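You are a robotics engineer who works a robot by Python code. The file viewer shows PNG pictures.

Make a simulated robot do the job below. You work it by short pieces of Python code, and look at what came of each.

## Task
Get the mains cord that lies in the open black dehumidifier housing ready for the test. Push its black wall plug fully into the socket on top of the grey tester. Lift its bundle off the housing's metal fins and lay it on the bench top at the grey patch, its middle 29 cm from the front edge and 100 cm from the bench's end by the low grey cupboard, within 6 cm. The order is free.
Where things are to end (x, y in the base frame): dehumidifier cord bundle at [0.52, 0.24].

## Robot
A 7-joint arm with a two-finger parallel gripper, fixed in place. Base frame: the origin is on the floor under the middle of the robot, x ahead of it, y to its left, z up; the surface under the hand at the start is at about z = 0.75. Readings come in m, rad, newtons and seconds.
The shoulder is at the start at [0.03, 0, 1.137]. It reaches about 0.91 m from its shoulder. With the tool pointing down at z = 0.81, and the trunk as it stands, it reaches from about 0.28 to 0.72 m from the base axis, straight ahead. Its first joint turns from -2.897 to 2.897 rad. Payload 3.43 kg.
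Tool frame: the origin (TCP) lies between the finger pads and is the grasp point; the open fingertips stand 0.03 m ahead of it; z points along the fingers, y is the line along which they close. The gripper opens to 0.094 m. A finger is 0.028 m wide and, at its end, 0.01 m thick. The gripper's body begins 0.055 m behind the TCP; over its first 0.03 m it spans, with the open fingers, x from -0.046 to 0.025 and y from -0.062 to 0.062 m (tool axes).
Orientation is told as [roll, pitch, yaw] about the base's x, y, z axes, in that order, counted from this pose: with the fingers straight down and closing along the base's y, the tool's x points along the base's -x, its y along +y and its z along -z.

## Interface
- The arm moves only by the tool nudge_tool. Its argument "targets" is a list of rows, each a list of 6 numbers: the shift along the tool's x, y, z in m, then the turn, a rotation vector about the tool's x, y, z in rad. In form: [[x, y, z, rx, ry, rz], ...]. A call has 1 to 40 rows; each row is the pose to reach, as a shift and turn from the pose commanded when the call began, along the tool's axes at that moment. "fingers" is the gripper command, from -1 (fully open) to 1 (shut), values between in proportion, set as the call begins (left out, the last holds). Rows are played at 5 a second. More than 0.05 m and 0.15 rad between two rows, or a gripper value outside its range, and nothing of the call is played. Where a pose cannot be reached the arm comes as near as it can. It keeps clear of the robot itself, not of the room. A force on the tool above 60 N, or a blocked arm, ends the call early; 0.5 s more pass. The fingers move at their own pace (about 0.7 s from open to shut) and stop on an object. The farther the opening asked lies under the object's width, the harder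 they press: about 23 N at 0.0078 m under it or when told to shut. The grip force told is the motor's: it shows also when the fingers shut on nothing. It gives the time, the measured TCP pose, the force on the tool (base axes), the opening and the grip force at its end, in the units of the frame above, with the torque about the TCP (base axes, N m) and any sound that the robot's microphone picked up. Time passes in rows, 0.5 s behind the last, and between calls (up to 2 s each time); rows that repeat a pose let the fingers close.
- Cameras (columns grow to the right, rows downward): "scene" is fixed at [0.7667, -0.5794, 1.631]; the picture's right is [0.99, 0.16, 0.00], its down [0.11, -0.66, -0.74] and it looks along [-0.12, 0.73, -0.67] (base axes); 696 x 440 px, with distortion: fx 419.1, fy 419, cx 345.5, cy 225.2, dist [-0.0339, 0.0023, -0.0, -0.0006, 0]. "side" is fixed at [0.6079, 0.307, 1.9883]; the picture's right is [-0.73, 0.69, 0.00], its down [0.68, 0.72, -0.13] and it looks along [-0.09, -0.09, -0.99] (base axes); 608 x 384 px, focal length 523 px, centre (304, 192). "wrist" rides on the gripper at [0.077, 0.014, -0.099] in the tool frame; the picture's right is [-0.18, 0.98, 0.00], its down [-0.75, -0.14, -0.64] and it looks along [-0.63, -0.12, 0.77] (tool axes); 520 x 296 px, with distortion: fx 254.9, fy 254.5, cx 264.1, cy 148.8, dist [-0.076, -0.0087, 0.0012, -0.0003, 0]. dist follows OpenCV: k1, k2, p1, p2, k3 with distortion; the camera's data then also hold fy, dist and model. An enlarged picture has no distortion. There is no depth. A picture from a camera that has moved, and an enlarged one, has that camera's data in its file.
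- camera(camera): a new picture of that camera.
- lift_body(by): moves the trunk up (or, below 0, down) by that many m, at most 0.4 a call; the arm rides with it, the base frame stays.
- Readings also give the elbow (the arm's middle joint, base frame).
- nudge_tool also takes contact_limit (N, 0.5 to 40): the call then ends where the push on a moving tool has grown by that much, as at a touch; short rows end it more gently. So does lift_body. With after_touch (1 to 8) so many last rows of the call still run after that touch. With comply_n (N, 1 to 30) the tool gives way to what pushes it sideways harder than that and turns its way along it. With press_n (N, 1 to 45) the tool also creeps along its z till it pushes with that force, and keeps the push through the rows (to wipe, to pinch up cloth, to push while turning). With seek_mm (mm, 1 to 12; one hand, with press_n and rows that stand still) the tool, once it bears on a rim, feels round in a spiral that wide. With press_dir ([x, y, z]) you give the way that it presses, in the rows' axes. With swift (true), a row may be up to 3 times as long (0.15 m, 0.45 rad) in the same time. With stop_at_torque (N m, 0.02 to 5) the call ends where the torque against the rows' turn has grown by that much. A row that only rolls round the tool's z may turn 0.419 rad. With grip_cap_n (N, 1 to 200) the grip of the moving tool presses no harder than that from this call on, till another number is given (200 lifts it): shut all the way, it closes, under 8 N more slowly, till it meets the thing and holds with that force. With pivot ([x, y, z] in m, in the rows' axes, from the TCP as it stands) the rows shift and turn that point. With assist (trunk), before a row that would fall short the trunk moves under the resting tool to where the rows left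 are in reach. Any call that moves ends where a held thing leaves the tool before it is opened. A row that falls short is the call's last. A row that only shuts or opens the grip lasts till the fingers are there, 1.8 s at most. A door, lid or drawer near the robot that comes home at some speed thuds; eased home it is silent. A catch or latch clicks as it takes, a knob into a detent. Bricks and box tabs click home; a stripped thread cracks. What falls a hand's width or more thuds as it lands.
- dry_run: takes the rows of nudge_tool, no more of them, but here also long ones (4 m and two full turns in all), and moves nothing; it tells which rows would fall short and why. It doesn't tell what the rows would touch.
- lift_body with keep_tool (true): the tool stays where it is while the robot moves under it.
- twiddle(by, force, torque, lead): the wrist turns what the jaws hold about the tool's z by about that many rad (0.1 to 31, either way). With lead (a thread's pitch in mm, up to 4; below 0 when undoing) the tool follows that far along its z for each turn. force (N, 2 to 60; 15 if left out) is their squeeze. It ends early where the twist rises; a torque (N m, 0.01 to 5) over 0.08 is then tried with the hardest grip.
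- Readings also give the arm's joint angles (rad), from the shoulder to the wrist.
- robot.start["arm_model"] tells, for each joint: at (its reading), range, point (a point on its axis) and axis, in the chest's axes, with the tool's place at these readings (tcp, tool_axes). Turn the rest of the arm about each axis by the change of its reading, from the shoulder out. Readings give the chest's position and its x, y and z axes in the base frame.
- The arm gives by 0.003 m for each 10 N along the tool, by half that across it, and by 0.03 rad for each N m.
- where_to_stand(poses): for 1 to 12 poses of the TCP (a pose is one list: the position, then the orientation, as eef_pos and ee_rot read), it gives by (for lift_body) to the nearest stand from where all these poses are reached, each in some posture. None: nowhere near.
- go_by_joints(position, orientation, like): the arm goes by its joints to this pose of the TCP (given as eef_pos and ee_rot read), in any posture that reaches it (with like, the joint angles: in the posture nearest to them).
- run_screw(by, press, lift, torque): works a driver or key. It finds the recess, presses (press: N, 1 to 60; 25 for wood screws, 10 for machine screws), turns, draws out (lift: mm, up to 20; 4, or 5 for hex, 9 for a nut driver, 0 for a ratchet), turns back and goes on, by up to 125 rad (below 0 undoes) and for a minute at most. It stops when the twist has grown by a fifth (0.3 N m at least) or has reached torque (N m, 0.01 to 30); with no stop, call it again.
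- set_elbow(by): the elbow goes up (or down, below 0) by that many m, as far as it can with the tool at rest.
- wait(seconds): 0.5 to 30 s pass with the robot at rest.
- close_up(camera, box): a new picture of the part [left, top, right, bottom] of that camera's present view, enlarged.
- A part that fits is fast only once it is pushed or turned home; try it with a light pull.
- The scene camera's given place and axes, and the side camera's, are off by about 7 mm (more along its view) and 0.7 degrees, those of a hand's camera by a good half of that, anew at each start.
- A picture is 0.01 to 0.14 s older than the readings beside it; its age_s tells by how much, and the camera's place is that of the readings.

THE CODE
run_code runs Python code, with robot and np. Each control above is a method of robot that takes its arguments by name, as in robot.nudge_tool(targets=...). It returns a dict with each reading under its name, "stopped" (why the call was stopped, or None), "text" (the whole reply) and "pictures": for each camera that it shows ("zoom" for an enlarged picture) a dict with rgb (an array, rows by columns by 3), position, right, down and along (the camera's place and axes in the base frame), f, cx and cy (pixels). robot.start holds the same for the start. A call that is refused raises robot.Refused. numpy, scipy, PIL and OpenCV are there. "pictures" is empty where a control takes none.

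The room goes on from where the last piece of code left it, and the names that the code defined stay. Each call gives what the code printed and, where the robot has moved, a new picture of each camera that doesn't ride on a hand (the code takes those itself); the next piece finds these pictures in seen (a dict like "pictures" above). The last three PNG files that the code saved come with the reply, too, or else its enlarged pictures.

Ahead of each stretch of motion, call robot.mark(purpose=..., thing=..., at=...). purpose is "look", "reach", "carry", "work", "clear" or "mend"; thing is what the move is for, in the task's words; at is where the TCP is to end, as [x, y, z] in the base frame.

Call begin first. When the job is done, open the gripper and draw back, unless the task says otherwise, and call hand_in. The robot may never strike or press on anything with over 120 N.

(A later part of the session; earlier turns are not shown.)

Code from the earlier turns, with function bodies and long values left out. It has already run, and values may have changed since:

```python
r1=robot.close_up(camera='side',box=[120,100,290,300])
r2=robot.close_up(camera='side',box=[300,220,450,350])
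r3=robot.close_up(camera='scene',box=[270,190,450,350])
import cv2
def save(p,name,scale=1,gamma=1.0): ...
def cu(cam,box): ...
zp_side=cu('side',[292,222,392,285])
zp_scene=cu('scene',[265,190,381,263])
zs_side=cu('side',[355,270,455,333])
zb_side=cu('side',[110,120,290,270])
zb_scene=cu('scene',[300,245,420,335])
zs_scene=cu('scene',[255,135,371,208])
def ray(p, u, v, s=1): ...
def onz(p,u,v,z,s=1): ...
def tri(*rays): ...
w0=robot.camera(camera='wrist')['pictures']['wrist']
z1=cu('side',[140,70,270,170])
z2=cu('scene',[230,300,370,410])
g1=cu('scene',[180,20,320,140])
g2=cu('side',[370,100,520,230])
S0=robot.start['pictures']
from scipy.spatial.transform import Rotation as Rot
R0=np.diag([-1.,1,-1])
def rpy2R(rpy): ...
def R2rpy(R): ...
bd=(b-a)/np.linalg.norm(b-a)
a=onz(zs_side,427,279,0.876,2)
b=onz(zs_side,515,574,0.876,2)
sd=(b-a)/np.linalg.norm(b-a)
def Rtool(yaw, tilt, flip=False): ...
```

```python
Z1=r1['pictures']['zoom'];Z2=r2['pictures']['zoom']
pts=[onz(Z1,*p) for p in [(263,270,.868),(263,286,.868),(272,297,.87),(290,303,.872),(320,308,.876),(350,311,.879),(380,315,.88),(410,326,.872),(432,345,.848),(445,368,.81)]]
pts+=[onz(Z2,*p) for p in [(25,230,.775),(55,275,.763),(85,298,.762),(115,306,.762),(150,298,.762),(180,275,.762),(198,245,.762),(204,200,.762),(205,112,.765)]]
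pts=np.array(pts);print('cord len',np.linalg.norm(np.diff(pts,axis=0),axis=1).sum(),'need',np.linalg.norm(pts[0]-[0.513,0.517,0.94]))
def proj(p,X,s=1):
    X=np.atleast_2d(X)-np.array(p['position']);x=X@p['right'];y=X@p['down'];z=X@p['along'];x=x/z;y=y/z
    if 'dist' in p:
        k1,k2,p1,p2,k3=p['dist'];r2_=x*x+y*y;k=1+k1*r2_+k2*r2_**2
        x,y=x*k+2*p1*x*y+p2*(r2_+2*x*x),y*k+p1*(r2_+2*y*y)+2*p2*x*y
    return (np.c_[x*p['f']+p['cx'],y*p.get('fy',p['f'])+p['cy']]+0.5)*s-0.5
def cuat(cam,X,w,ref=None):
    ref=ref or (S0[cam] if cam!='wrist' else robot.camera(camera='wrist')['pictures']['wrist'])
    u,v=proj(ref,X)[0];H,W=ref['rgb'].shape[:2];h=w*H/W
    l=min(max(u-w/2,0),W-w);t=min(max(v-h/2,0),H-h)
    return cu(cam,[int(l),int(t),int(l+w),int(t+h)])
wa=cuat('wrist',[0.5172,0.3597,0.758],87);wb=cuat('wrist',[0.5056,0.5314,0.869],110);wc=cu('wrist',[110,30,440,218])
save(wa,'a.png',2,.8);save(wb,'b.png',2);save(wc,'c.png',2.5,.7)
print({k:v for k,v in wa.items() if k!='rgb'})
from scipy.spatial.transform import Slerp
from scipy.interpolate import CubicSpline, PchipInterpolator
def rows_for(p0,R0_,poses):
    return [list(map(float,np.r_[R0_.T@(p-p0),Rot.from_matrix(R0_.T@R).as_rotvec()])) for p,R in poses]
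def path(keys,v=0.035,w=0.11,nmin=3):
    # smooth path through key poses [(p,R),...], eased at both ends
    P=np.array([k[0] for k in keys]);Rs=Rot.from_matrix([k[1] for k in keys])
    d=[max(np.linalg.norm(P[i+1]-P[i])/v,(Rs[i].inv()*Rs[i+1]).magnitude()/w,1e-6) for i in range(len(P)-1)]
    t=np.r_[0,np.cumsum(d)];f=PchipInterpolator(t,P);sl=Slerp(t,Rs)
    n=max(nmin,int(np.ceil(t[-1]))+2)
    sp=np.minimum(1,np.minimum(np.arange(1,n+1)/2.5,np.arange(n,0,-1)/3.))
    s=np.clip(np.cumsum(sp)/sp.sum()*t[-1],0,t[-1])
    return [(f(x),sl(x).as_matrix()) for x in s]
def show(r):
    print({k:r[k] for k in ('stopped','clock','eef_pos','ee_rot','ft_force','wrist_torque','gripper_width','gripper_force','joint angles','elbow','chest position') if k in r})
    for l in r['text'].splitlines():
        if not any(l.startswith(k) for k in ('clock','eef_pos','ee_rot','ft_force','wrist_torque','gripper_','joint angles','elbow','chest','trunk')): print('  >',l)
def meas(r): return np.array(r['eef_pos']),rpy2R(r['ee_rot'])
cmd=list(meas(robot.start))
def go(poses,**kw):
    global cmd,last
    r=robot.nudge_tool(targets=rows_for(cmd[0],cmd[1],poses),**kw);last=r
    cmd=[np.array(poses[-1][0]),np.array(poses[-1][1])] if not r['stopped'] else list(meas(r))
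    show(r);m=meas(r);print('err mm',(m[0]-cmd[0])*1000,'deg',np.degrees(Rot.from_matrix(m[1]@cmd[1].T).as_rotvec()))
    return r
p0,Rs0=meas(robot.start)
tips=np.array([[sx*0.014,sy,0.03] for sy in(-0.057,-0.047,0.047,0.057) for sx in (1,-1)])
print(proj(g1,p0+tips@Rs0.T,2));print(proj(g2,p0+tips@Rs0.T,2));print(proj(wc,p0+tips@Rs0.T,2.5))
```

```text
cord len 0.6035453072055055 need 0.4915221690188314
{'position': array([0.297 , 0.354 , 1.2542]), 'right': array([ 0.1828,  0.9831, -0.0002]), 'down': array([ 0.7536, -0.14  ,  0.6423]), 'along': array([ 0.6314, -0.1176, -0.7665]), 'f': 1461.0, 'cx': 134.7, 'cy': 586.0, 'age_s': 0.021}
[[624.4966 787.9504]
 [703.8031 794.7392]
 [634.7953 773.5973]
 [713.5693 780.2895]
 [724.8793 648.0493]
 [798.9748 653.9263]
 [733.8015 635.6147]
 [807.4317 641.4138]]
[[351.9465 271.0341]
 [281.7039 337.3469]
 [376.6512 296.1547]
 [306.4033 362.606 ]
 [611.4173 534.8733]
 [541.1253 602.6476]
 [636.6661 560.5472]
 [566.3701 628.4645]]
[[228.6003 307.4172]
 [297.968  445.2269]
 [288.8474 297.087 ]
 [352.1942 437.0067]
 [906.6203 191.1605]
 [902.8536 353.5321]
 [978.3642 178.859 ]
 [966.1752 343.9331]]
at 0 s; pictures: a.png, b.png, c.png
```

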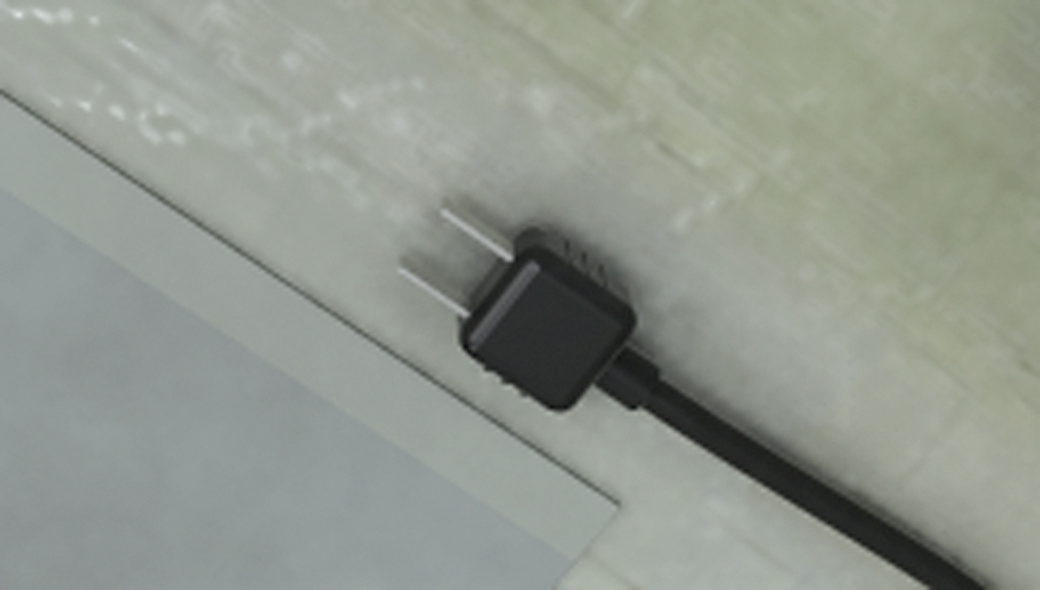

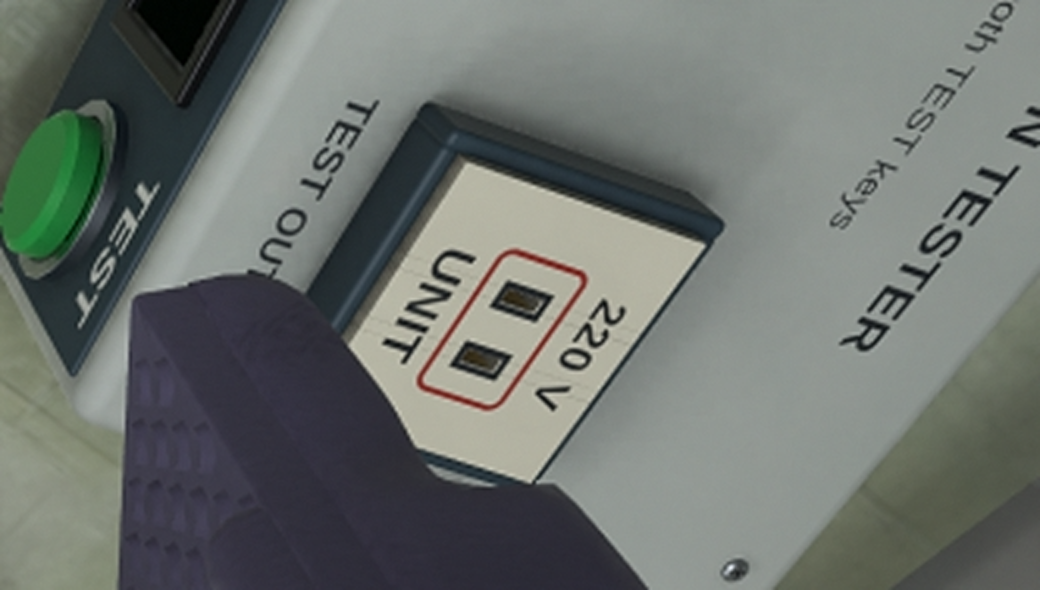

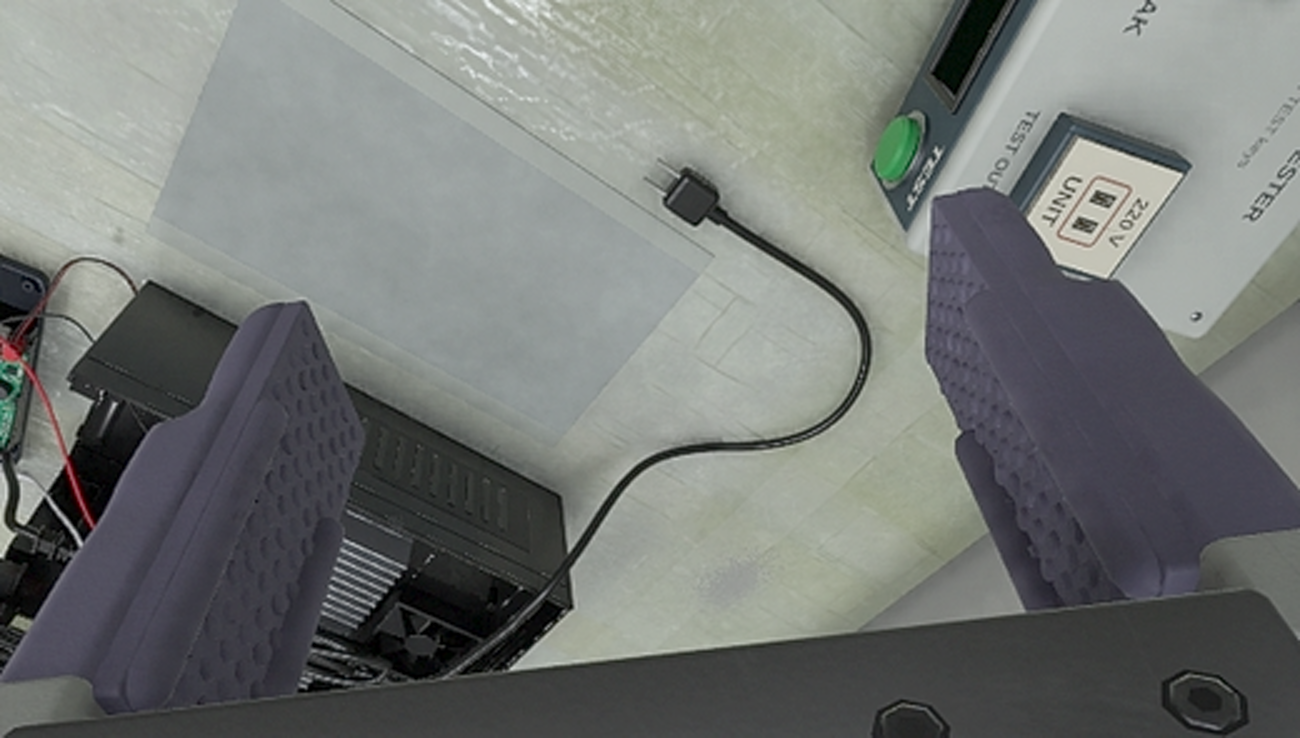

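```python
from scipy.optimize import least_squares
OBS=[] # (cam, pic, toolpose, name or tool-frame point, u,v, scale, sigma)
T0=(p0.copy(),Rs0.copy())
def ob(cam,pic,T,s,items,sig=1.5):
    for n,(u,v) in items: OBS.append((cam,pic,T,n,u,v,s,sig))
ob('side',zs_side,T0,2,[('slotR',(581,397)),('slotL',(650,376)),('cFR',(427,279)),('cFL',(714,198)),('cBL',(802,492)),('cBR',(515,574)),('screwFR',(320,187))])
ob('scene',zs_scene,T0,2,[('slotR',(834,370)),('slotL',(796,354)),('cFR',(829,443)),('cFL',(679,376)),('cBL',(802,289)),('cBR',(952,352)),('screwFR',(818,547)),('screwBR',(1137,310))])
ob('wrist',wb,T0,2,[('slotR',(481,361)),('slotL',(522,301)),('cFL',(469,160)),('cBL',(706,240)),('screwBR',(735,570))],2)
ob('side',zp_side,T0,2,[('plug',(603,312)),('tipR',(572,168)),('tipL',(638,169)),('patch',(475,501))])
ob('scene',zp_scene,T0,2,[('plug',(624,416)),('tipR',(543,484)),('tipL',(518,458)),('patch',(795,449))],2)
ob('wrist',wa,T0,2,[('plug',(551,329)),('tipR',(400,269)),('tipL',(443,210)),('patch',(621,504))],2)
ob('side',zb_side,T0,2,[('tie',(530,452)),('fin1',(768,563)),('fin2',(412,548))],3)
ob('scene',zb_scene,T0,2,[('tie',(787,354)),('fin1',(686,95)),('fin2',(1045,459))],3)
ob('side',z1,T0,2,[('conn',(357,330)),('hFL',(968,516))],3);ob('scene',z2,T0,2,[('conn',(690,678))],3)
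ob('scene',r3['pictures']['zoom'],T0,1,[('hFL',(128,238)),('hBL',(401,107))],1.5);ob('side',Z1,T0,1,[('hBL',(378,337))],1.5)
ob('wrist',wc,T0,2.5,[('hFL',(68,379)),('hBL',(573,607))],3)
h=0.0943/2
ob('wrist',wc,T0,2.5,[((.014,-h,.03),(303,300)),((-.014,-h,.03),(366,437)),((.014,h,.03),(932,198)),((-.014,h,.03),(926,358))],4)
ob('scene',g1,T0,2,[((0,h,.03),(754,645)),((0,-h-.008,.03),(656,785))],3)
ob('side',g2,T0,2,[((-.014,-h,.03),(272,355))],4)
CI=dict(side=0,scene=1,wrist=2)
def corr(cam,pic,T,x=None):
    x=CAL if x is None else x
    d=x[6*CI[cam]:6*CI[cam]+6];dp,dr=d[:3],d[3:]
    if cam=='wrist': dp=T[1]@dp;dr=T[1]@dr
    Q=Rot.from_rotvec(dr).as_matrix();q=dict(pic);q['position']=np.array(pic['position'])+dp
    for k in('right','down','along'): q[k]=Q@np.array(pic[k])
    return q
def BA(verbose=True):
    global CAL,PT
    names=sorted({o[3] for o in OBS if isinstance(o[3],str)})
    X0=[]
    for n in names:
        rr=[(ray(o[1],o[4],o[5],o[6]),o[2]) for o in OBS if o[3]==n]
        if n.startswith('T_'): X0.append(tri(*[(T[1].T@(a-T[0]),T[1].T@d) for (a,d),T in rr])[0])
        else: X0.append(tri(*[a for a,T in rr])[0])
    def res(x):
        P=dict(zip(names,x[18:].reshape(-1,3)));r=[]
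        for cam,pic,T,n,u,v,s,sig in OBS:
            X=(T[0]+T[1]@P[n] if n.startswith('T_') else P[n]) if isinstance(n,str) else T[0]+T[1]@np.array(n)
            r+=list((proj(corr(cam,pic,T,x),X,s)[0]-[u,v])/sig)
        r+=list(x[:18]/np.r_[[.007]*3,[.01]*3,[.007]*3,[.01]*3,[.003]*3,[.005]*3])
        return np.array(r)
    s=least_squares(res,np.r_[np.zeros(18),np.ravel(X0)],x_scale=0.001)
    CAL=s.x[:18];PT=dict(zip(names,s.x[18:].reshape(-1,3)));sd=np.sqrt(np.diag(np.linalg.inv(s.jac.T@s.jac)))
    print('rms',np.sqrt(np.mean(s.fun**2)));print(CAL.reshape(3,6))
    for i,n in enumerate(names):
        if verbose is True or n in verbose: print(n,PT[n],sd[18+3*i:21+3*i])
    for i,o in enumerate(OBS):
        if np.abs(s.fun[2*i:2*i+2]).max()>2: print('out',o[0],o[3],s.fun[2*i:2*i+2])
BA()
c=corr('side',zp_side,T0);a=onz(c,598,700,0.757,2);b=onz(c,605,168,0.76,2);print('plug yaw',np.degrees(np.arctan2(*(a-b)[[1,0]])))
a=PT['cBR']+PT['cBL']-PT['cFR']-PT['cFL'];print('sock yaw',np.degrees(np.arctan2(a[1],a[0])))
yawP=np.radians(45.5);tilt=np.radians(12)
Rg=Rtool(yawP,-tilt);pre=PT['plug']-0.075*Rg[:,2]
print(robot.dry_run(targets=rows_for(p0,Rs0,path([(p0,Rs0),(pre+[0,0,0.14],Rg)])))['text'])
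```

```text
rms 0.46368790576922253
[[ 0.0006  0.0012  0.0037  0.0068  0.0051 -0.0039]
 [-0.0026  0.0057 -0.0034 -0.0023  0.0014 -0.0043]
 [ 0.0008 -0.0028  0.0013  0.003  -0.0014 -0.0033]]
cBL [0.4983 0.5653 0.8646] [0.0014 0.0018 0.0022]
cBR [0.5445 0.5406 0.8655] [0.0015 0.0017 0.0022]
cFL [0.474 0.519 0.865] [0.0013 0.0016 0.0021]
cFR [0.5201 0.4943 0.8651] [0.0013 0.0015 0.0021]
conn [ 0.5925 -0.156   0.7578] [0.0025 0.0027 0.0035]
fin1 [0.677  0.163  0.8541] [0.002  0.002  0.0026]
fin2 [0.7794 0.055  0.857 ] [0.0025 0.0023 0.0029]
hBL [0.7205 0.254  0.8664] [0.0022 0.0019 0.0027]
hFL [0.5049 0.0461 0.872 ] [0.0017 0.0017 0.0024]
patch [0.5636 0.3686 0.7468] [0.0017 0.0016 0.0026]
plug [0.5209 0.3592 0.7598] [0.0015 0.0015 0.0025]
screwBR [0.5865 0.5968 0.8467] [0.0017 0.0022 0.0025]
screwFR [0.5211 0.4727 0.847 ] [0.0014 0.0015 0.0022]
slotL [0.5036 0.5327 0.8659] [0.0013 0.0016 0.0021]
slotR [0.515  0.5269 0.8658] [0.0014 0.0016 0.0021]
tie [0.7154 0.0629 0.8743] [0.0022 0.0022 0.0027]
tipL [0.4968 0.3438 0.7567] [0.0015 0.0014 0.0025]
tipR [0.5059 0.3348 0.7571] [0.0015 0.0014 0.0025]
plug yaw 45.37978133135228
sock yaw 62.276191589829764
every row is in reach
at 0 s; pictures: scene, side
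```

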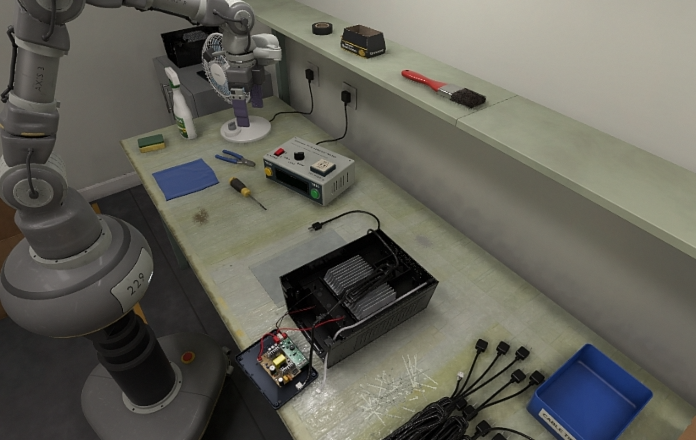

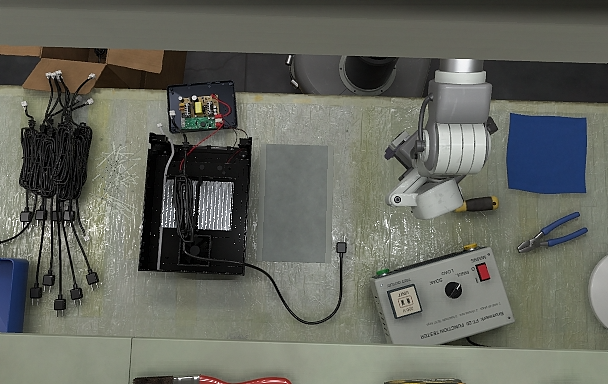

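```python
ax=np.array([np.cos(yawP),np.sin(yawP),0])
tipg=np.r_[PT['plug'][:2],0.752]+0.0045*ax
pg=tipg-0.03*Rg[:,2]; pre=pg-0.045*Rg[:,2]
yawS=np.radians(62.3);Ri=Rtool(yawS,np.pi/2-tilt);sock=(PT['slotL']+PT['slotR'])/2
pin=sock+[0,0,0.018]-0.027*Ri[:,2]
off=np.array([0,0,0.14])
ks=[(pre+off,Rg),(pg+off,Rg),(pg+off+[0,0,0.06],Rg),(pin+off+[0,0,0.045],Ri),(pin+off,Ri)]
t=robot.dry_run(targets=rows_for(p0,Rs0,ks))['text'];print(t)
assert 'every row' in t
robot.mark(purpose='reach',thing='black wall plug',at=list(map(float,pg)))
r=robot.lift_body(by=-0.14);show(r);cmd=list(meas(r));T1=meas(r)
w1a=cuat('wrist',PT['plug'],110);w1b=cuat('wrist',sock,130)
r=go(path([tuple(cmd),(pre-0.05*Rg[:,2]+[-0.015,-0.005,0],Rtool(yawP*0.9,-tilt*0.9)),(pre,Rg)]),fingers=0.0)
T2=meas(r)
w2a=cuat('wrist',PT['plug'],200);s2=cuat('scene',PT['plug']+[0,0,0.03],116)
save(w1a,'a.png',2,.8);save(w2a,'b.png',2.5,.7);save(s2,'c.png',2,.7)
```

```text
every row is in reach
{'stopped': None, 'clock': 2.2, 'eef_pos': [0.3747, 0.3406, 1.0157], 'ee_rot': [0.0, 0.0, 0.0], 'ft_force': [0.1, 0.5, 0.1], 'wrist_torque': [0.02, -0.01, 0.0], 'gripper_width': 0.0943, 'gripper_force': 0.0, 'joint angles': [-0.689, 0.358, 0.115, 1.637, -0.044, 1.148, 0.815], 'elbow': [0.1528, 0.1067, 1.3276], 'chest position': [0.0008, 0.0002, 0.9975]}
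{'stopped': None, 'clock': 4.9, 'eef_pos': [0.535, 0.3728, 0.8242], 'ee_rot': [-0.001, 0.207, 0.792], 'ft_force': [0.1, -0.3, -0.4], 'wrist_torque': [0.0, 0.0, -0.01], 'gripper_width': 0.047, 'gripper_force': 0.0, 'joint angles': [-0.567, 1.131, 0.202, 0.843, -0.209, 1.389, -0.059], 'elbow': [0.3157, 0.1895, 1.1173], 'chest position': [0.0009, 0.0003, 0.9978]}
  > joints allow a turn about the tool's z of: [3.316, -3.142]
err mm [ 0.0067 -0.7679 -1.1611] deg [ 0.0603 -0.138  -0.1099]
at 5 s; pictures: scene, side, a.png, b.png, c.png
```

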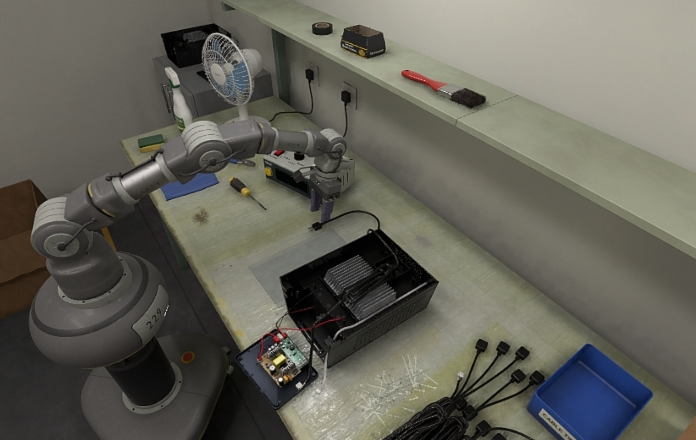

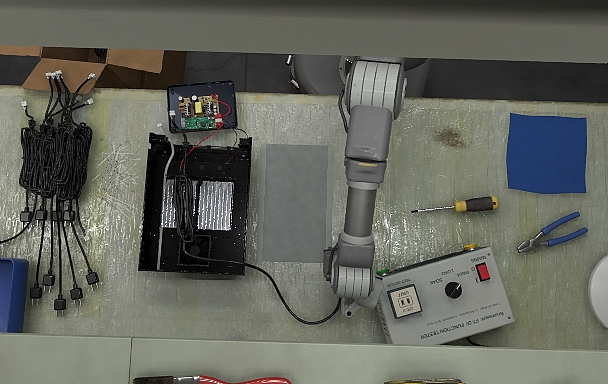

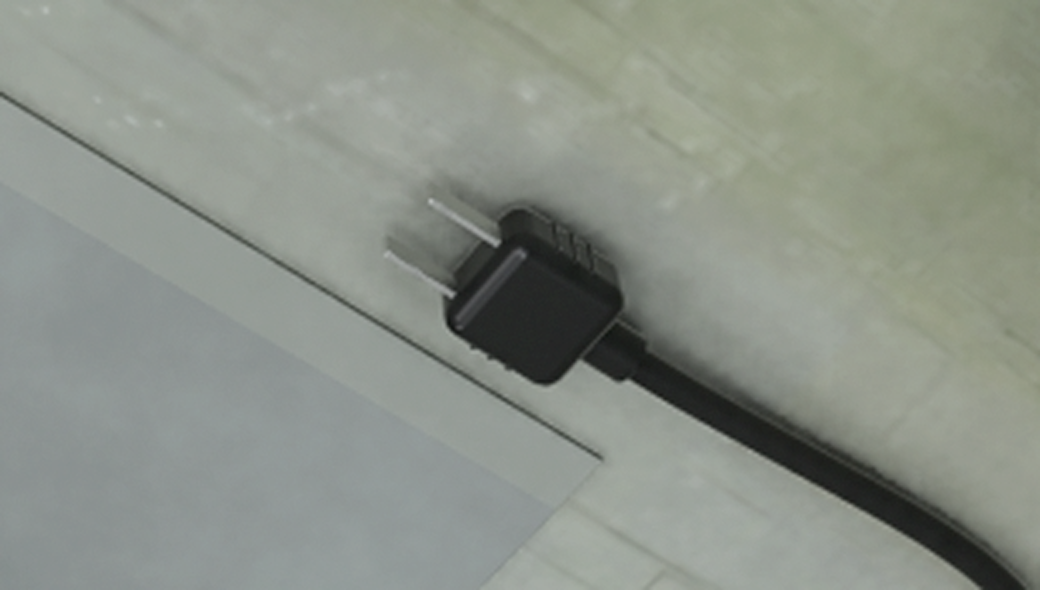

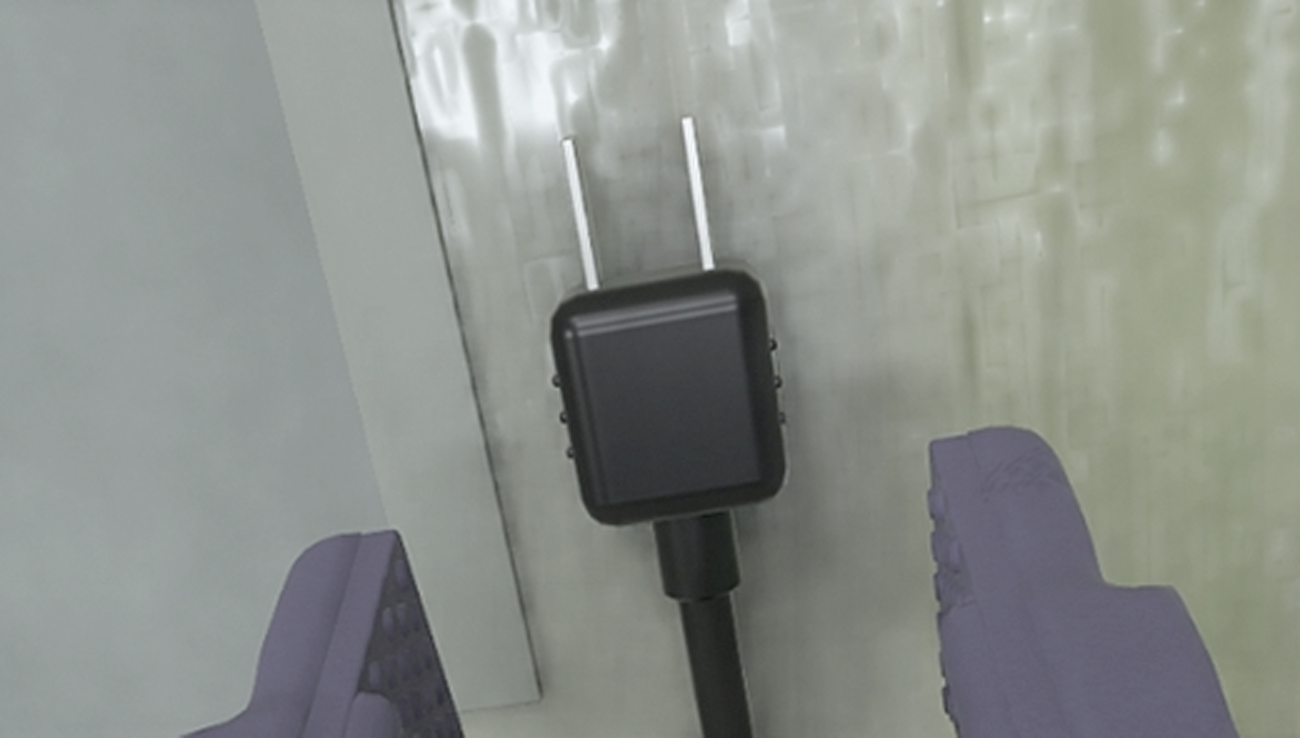

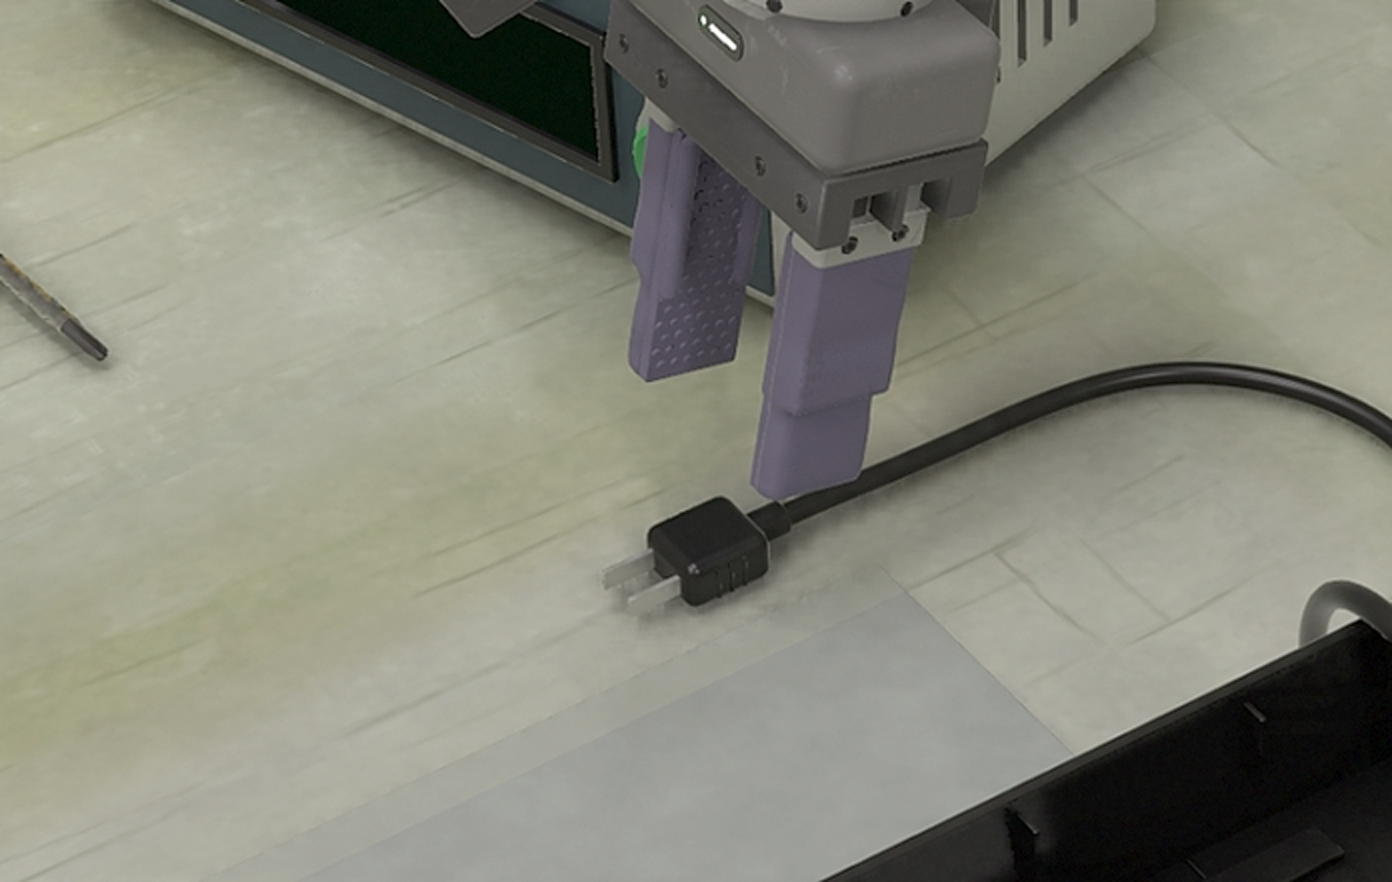

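```python
ob('wrist',w1a,T1,2,[('plug',(535,314)),('tipR',(385,254)),('tipL',(430,201)),('patch',(604,459))],2)
ob('wrist',w2a,T2,2.5,[('plug',(668,400)),('tipR',(568,139)),('tipL',(688,117)),('patch',(540,700))],3)
h=0.047/2
ob('wrist',w2a,T2,2.5,[((.014,-h,.03),(397,530)),((.014,h,.03),(930,441))],5)
ob('scene',s2,T2,2,[((.014,h,.03),(647,382)),((-.014,h,.03),(735,360)),((.014,-h,.03),(751,484))],2.5)
BA()
def inT(X,T): return T[1].T@(np.array(X)-T[0])
for n in('plug','tipL','tipR','patch'): print(n,inT(PT[n],T2))
c=corr('wrist',w2a,T2);zt=PT['tipL'][2]
for n,p in dict(face=(652,277),rear=(692,512),sr=(703,597),ribR=(563,417),ribL=(777,381),cord=(724,736)).items():
    X=onz(c,*p,zt,2.5)-PT['plug'];print(n,X@ax,X@[-ax[1],ax[0],0])
save(w1b,'a.png',2)
```

```text
rms 0.6260114096899271
[[-0.0037  0.0034  0.0022  0.0054  0.0011  0.0014]
 [-0.0025  0.0131 -0.0041 -0.0027 -0.0031  0.0008]
 [ 0.0018 -0.0026  0.0022  0.0054 -0.0079 -0.0083]]
cBL [0.4976 0.5644 0.8666] [0.0006 0.0006 0.0009]
cBR [0.5438 0.54   0.868 ] [0.0006 0.0005 0.0009]
cFL [0.4737 0.5182 0.867 ] [0.0005 0.0005 0.0008]
cFR [0.5198 0.4937 0.8675] [0.0005 0.0005 0.0008]
conn [ 0.5957 -0.1532  0.7631] [0.0016 0.0011 0.0022]
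fin1 [0.6776 0.1646 0.858 ] [0.001  0.0013 0.0018]
fin2 [0.7798 0.0577 0.8617] [0.0013 0.0014 0.0021]
hBL [0.7203 0.2556 0.8702] [0.0012 0.0013 0.0018]
hFL [0.507  0.0475 0.875 ] [0.0011 0.0009 0.0016]
patch [0.5642 0.3686 0.7506] [0.0003 0.0003 0.0007]
plug [0.5217 0.3588 0.7633] [0.0003 0.0003 0.0007]
screwBR [0.5852 0.5961 0.8494] [0.0007 0.0008 0.001 ]
screwFR [0.5209 0.4722 0.8495] [0.0004 0.0005 0.0008]
slotL [0.5031 0.5319 0.868 ] [0.0005 0.0005 0.0008]
slotR [0.5144 0.5263 0.868 ] [0.0005 0.0005 0.0008]
tie [0.7161 0.0651 0.8786] [0.0012 0.0013 0.002 ]
tipL [0.4979 0.3436 0.7604] [0.0003 0.0003 0.0007]
tipR [0.5069 0.3347 0.7606] [0.0003 0.0003 0.0007]
plug [ 0.0064 -0.0002  0.0635]
tipL [0.0327 0.0059 0.0721]
tipR [ 0.0328 -0.0066  0.0719]
patch [-0.0323 -0.0237  0.0684]
face -0.012690770762965538 0.00014582421939160736
rear 0.01306549643769126 0.00022895710603189652
sr 0.023250954406881484 -0.00013772551484811724
ribR 0.00015730636654023917 -0.012152099427077862
ribL 0.00021109195589288758 0.01173319525896724
cord 0.04119159587812762 -0.00041843852577431583
at 5 s; pictures: a.png
```

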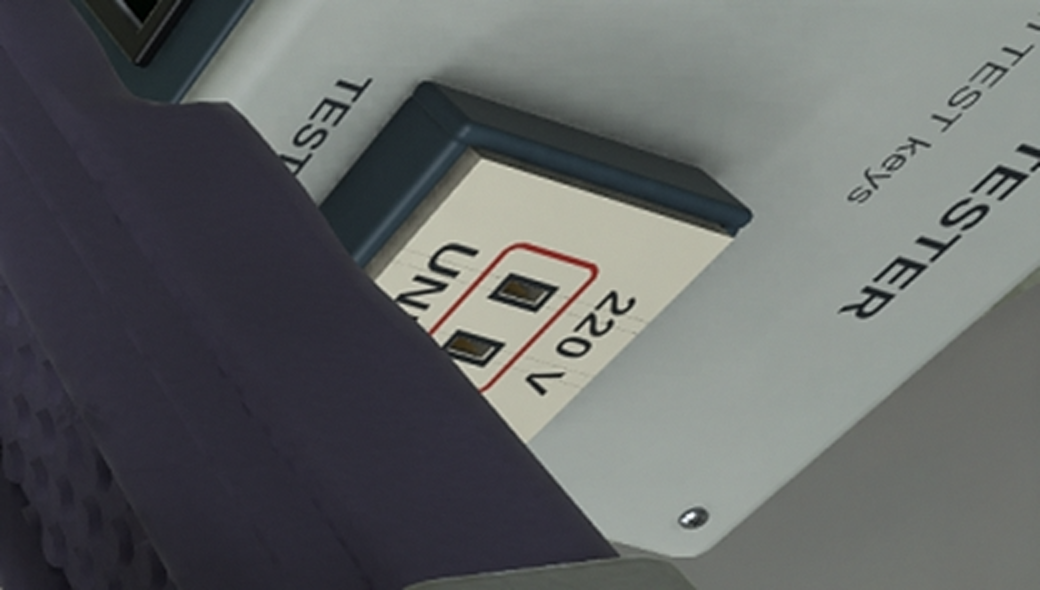

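```python
ob('wrist',w1b,T1,2,[('slotR',(472,348)),('slotL',(523,292)),('cFL',(481,159)),('cBL',(733,237)),('screwBR',(693,518))],2)
tipg=np.r_[PT['plug'][:2],0.7546]+0.0042*ax
pg=tipg-0.03*Rg[:,2]
cmd[0]=T2[0].copy()
r=go(path([tuple(cmd),(pg,Rg)],v=0.012),contact_limit=6)
T3=meas(r)
w3=cuat('wrist',PT['plug'],200);s3=cuat('scene',PT['plug']+[0,0,0.03],116)
save(w3,'b.png',2.5,.7);save(s3,'c.png',2,.7)
for n in('plug','tipL','tipR','patch'): print(n,inT(PT[n],T3),proj(corr('wrist',w3,T3),PT[n],2.5))
```

```text
{'stopped': None, 'clock': 7.1, 'eef_pos': [0.529, 0.3662, 0.7839], 'ee_rot': [-0.001, 0.205, 0.792], 'ft_force': [-0.7, 0.0, -0.4], 'wrist_torque': [0.01, -0.03, -0.03], 'gripper_width': 0.047, 'gripper_force': 0.0, 'joint angles': [-0.56, 1.15, 0.195, 0.927, -0.215, 1.286, -0.051], 'elbow': [0.3212, 0.1918, 1.1102], 'chest position': [0.0009, 0.0003, 0.9977]}
  > joints allow a turn about the tool's z of: [3.316, -3.142]
err mm [ 0.0287 -0.0851 -0.0444] deg [ 0.1419 -0.2184 -0.11  ]
plug [0.006  0.0001 0.0222] [[687.6576 392.5424]]
tipL [0.0323 0.0063 0.0308] [[708.1995  43.0955]]
tipR [ 0.0324 -0.0063  0.0305] [[553.7776  70.9504]]
patch [-0.0327 -0.0234  0.0272] [[529.4658 712.6376]]
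at 7 s; pictures: scene, side, b.png, c.png
```

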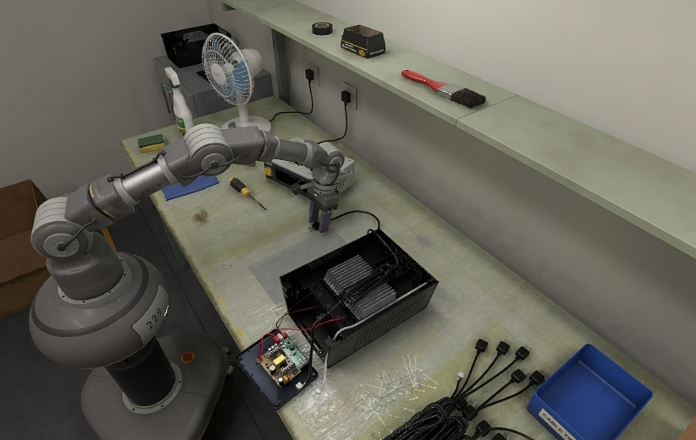

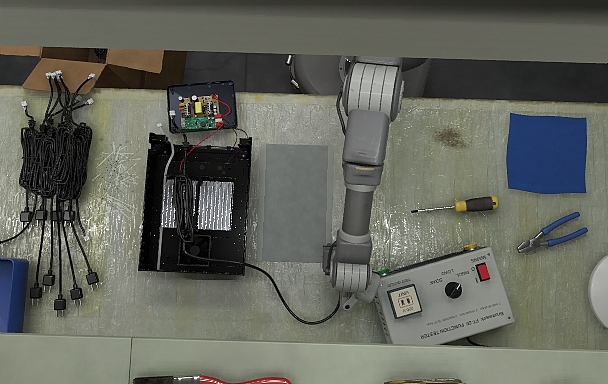

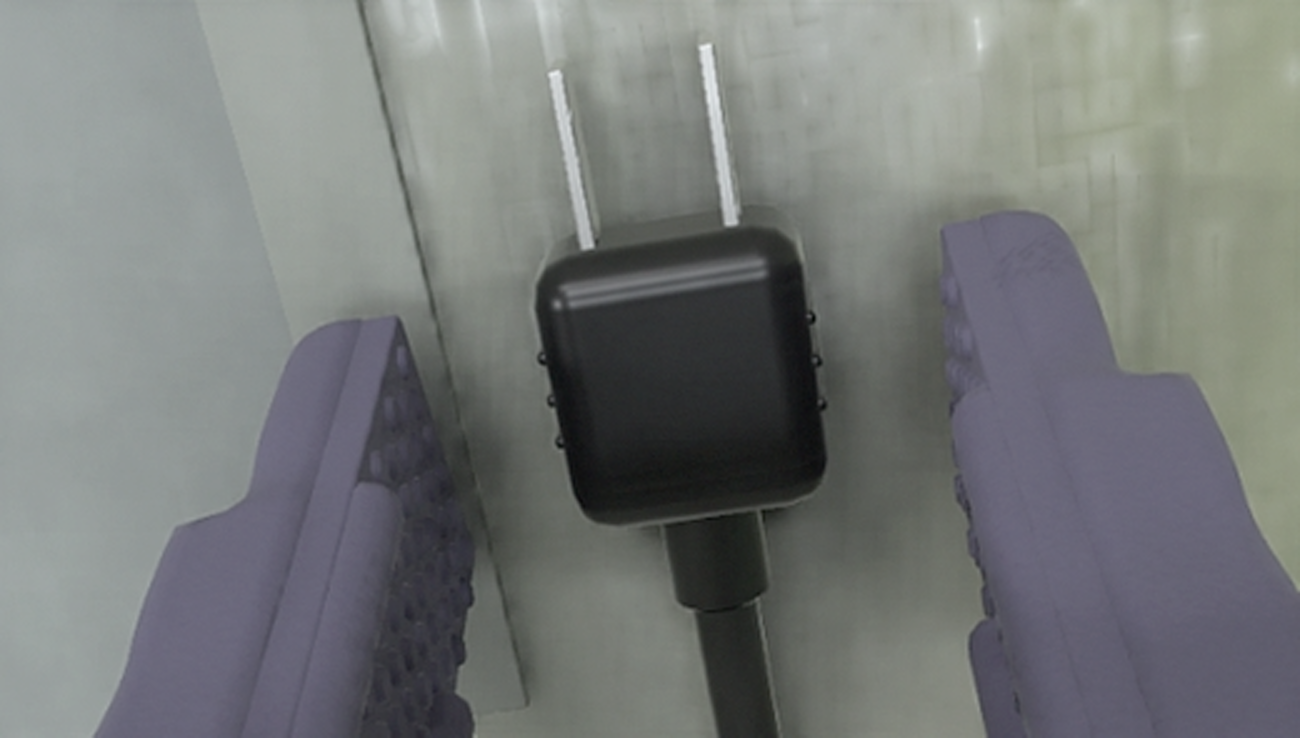

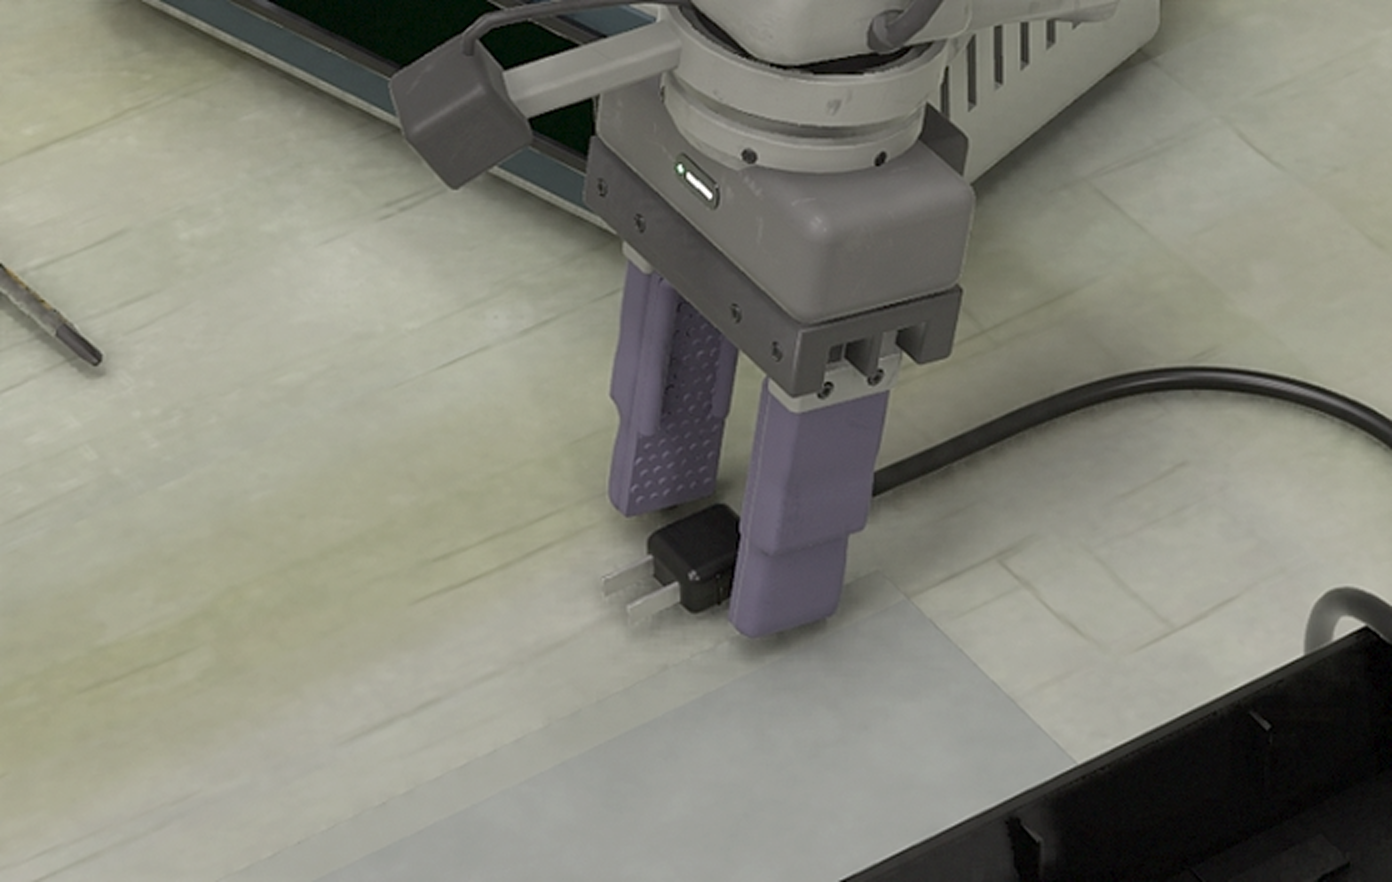

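```python
ob('wrist',w3,T3,2.5,[('tipR',(554,72)),('tipL',(706,44)),('patch',(528,707))],3)
ob('scene',s3,T3,2,[((.014,h,.03),(628,517)),((-.014,h,.03),(715,495))],2.5)
r=go([(cmd[0]+[0,0,-0.0004],cmd[1])],fingers=1.0)
T4=meas(r)
w4=cuat('wrist',PT['plug'],200);s4=cuat('scene',PT['plug']+[0,0,0.03],116)
save(w4,'b.png',2.5,.7);save(s4,'c.png',2,.7)
print(w3['cx'],w3['cy'],w4['cx'],w4['cy'])
BA(['slotL','slotR','tipL','tipR','patch'])
```

```text
{'stopped': None, 'clock': 8.3, 'eef_pos': [0.5298, 0.3659, 0.7853], 'ee_rot': [-0.001, 0.207, 0.792], 'ft_force': [0.0, -0.6, 1.3], 'wrist_torque': [-0.04, 0.05, -0.05], 'gripper_width': 0.0231, 'gripper_force': 23.1, 'joint angles': [-0.56, 1.155, 0.195, 0.92, -0.215, 1.29, -0.051], 'elbow': [0.3196, 0.19, 1.1154], 'chest position': [0.0008, 0.0002, 0.9977]}
  > joints allow a turn about the tool's z of: [3.316, -3.142]
err mm [ 0.8287 -0.3851  1.7556] deg [ 0.0603 -0.138  -0.1099]
262.7 259.1 265.3 259.1
rms 0.6741322573268494
[[-0.0039  0.0043  0.0027  0.0045  0.0008  0.0023]
 [-0.0027  0.0158 -0.0014 -0.0056 -0.0044  0.0017]
 [ 0.0024 -0.0026  0.0016  0.008  -0.0085 -0.0115]]
patch [0.5644 0.3684 0.7504] [0.0003 0.0003 0.0006]
slotL [0.5029 0.532  0.867 ] [0.0005 0.0004 0.0006]
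slotR [0.5142 0.5264 0.8671] [0.0005 0.0004 0.0006]
tipL [0.498  0.3432 0.7603] [0.0003 0.0002 0.0006]
tipR [0.507  0.3344 0.7606] [0.0003 0.0003 0.0006]
out wrist (0.014, -0.0235, 0.03) [ 2.2052 -0.946 ]
at 8 s; pictures: scene, side, b.png, c.png
```

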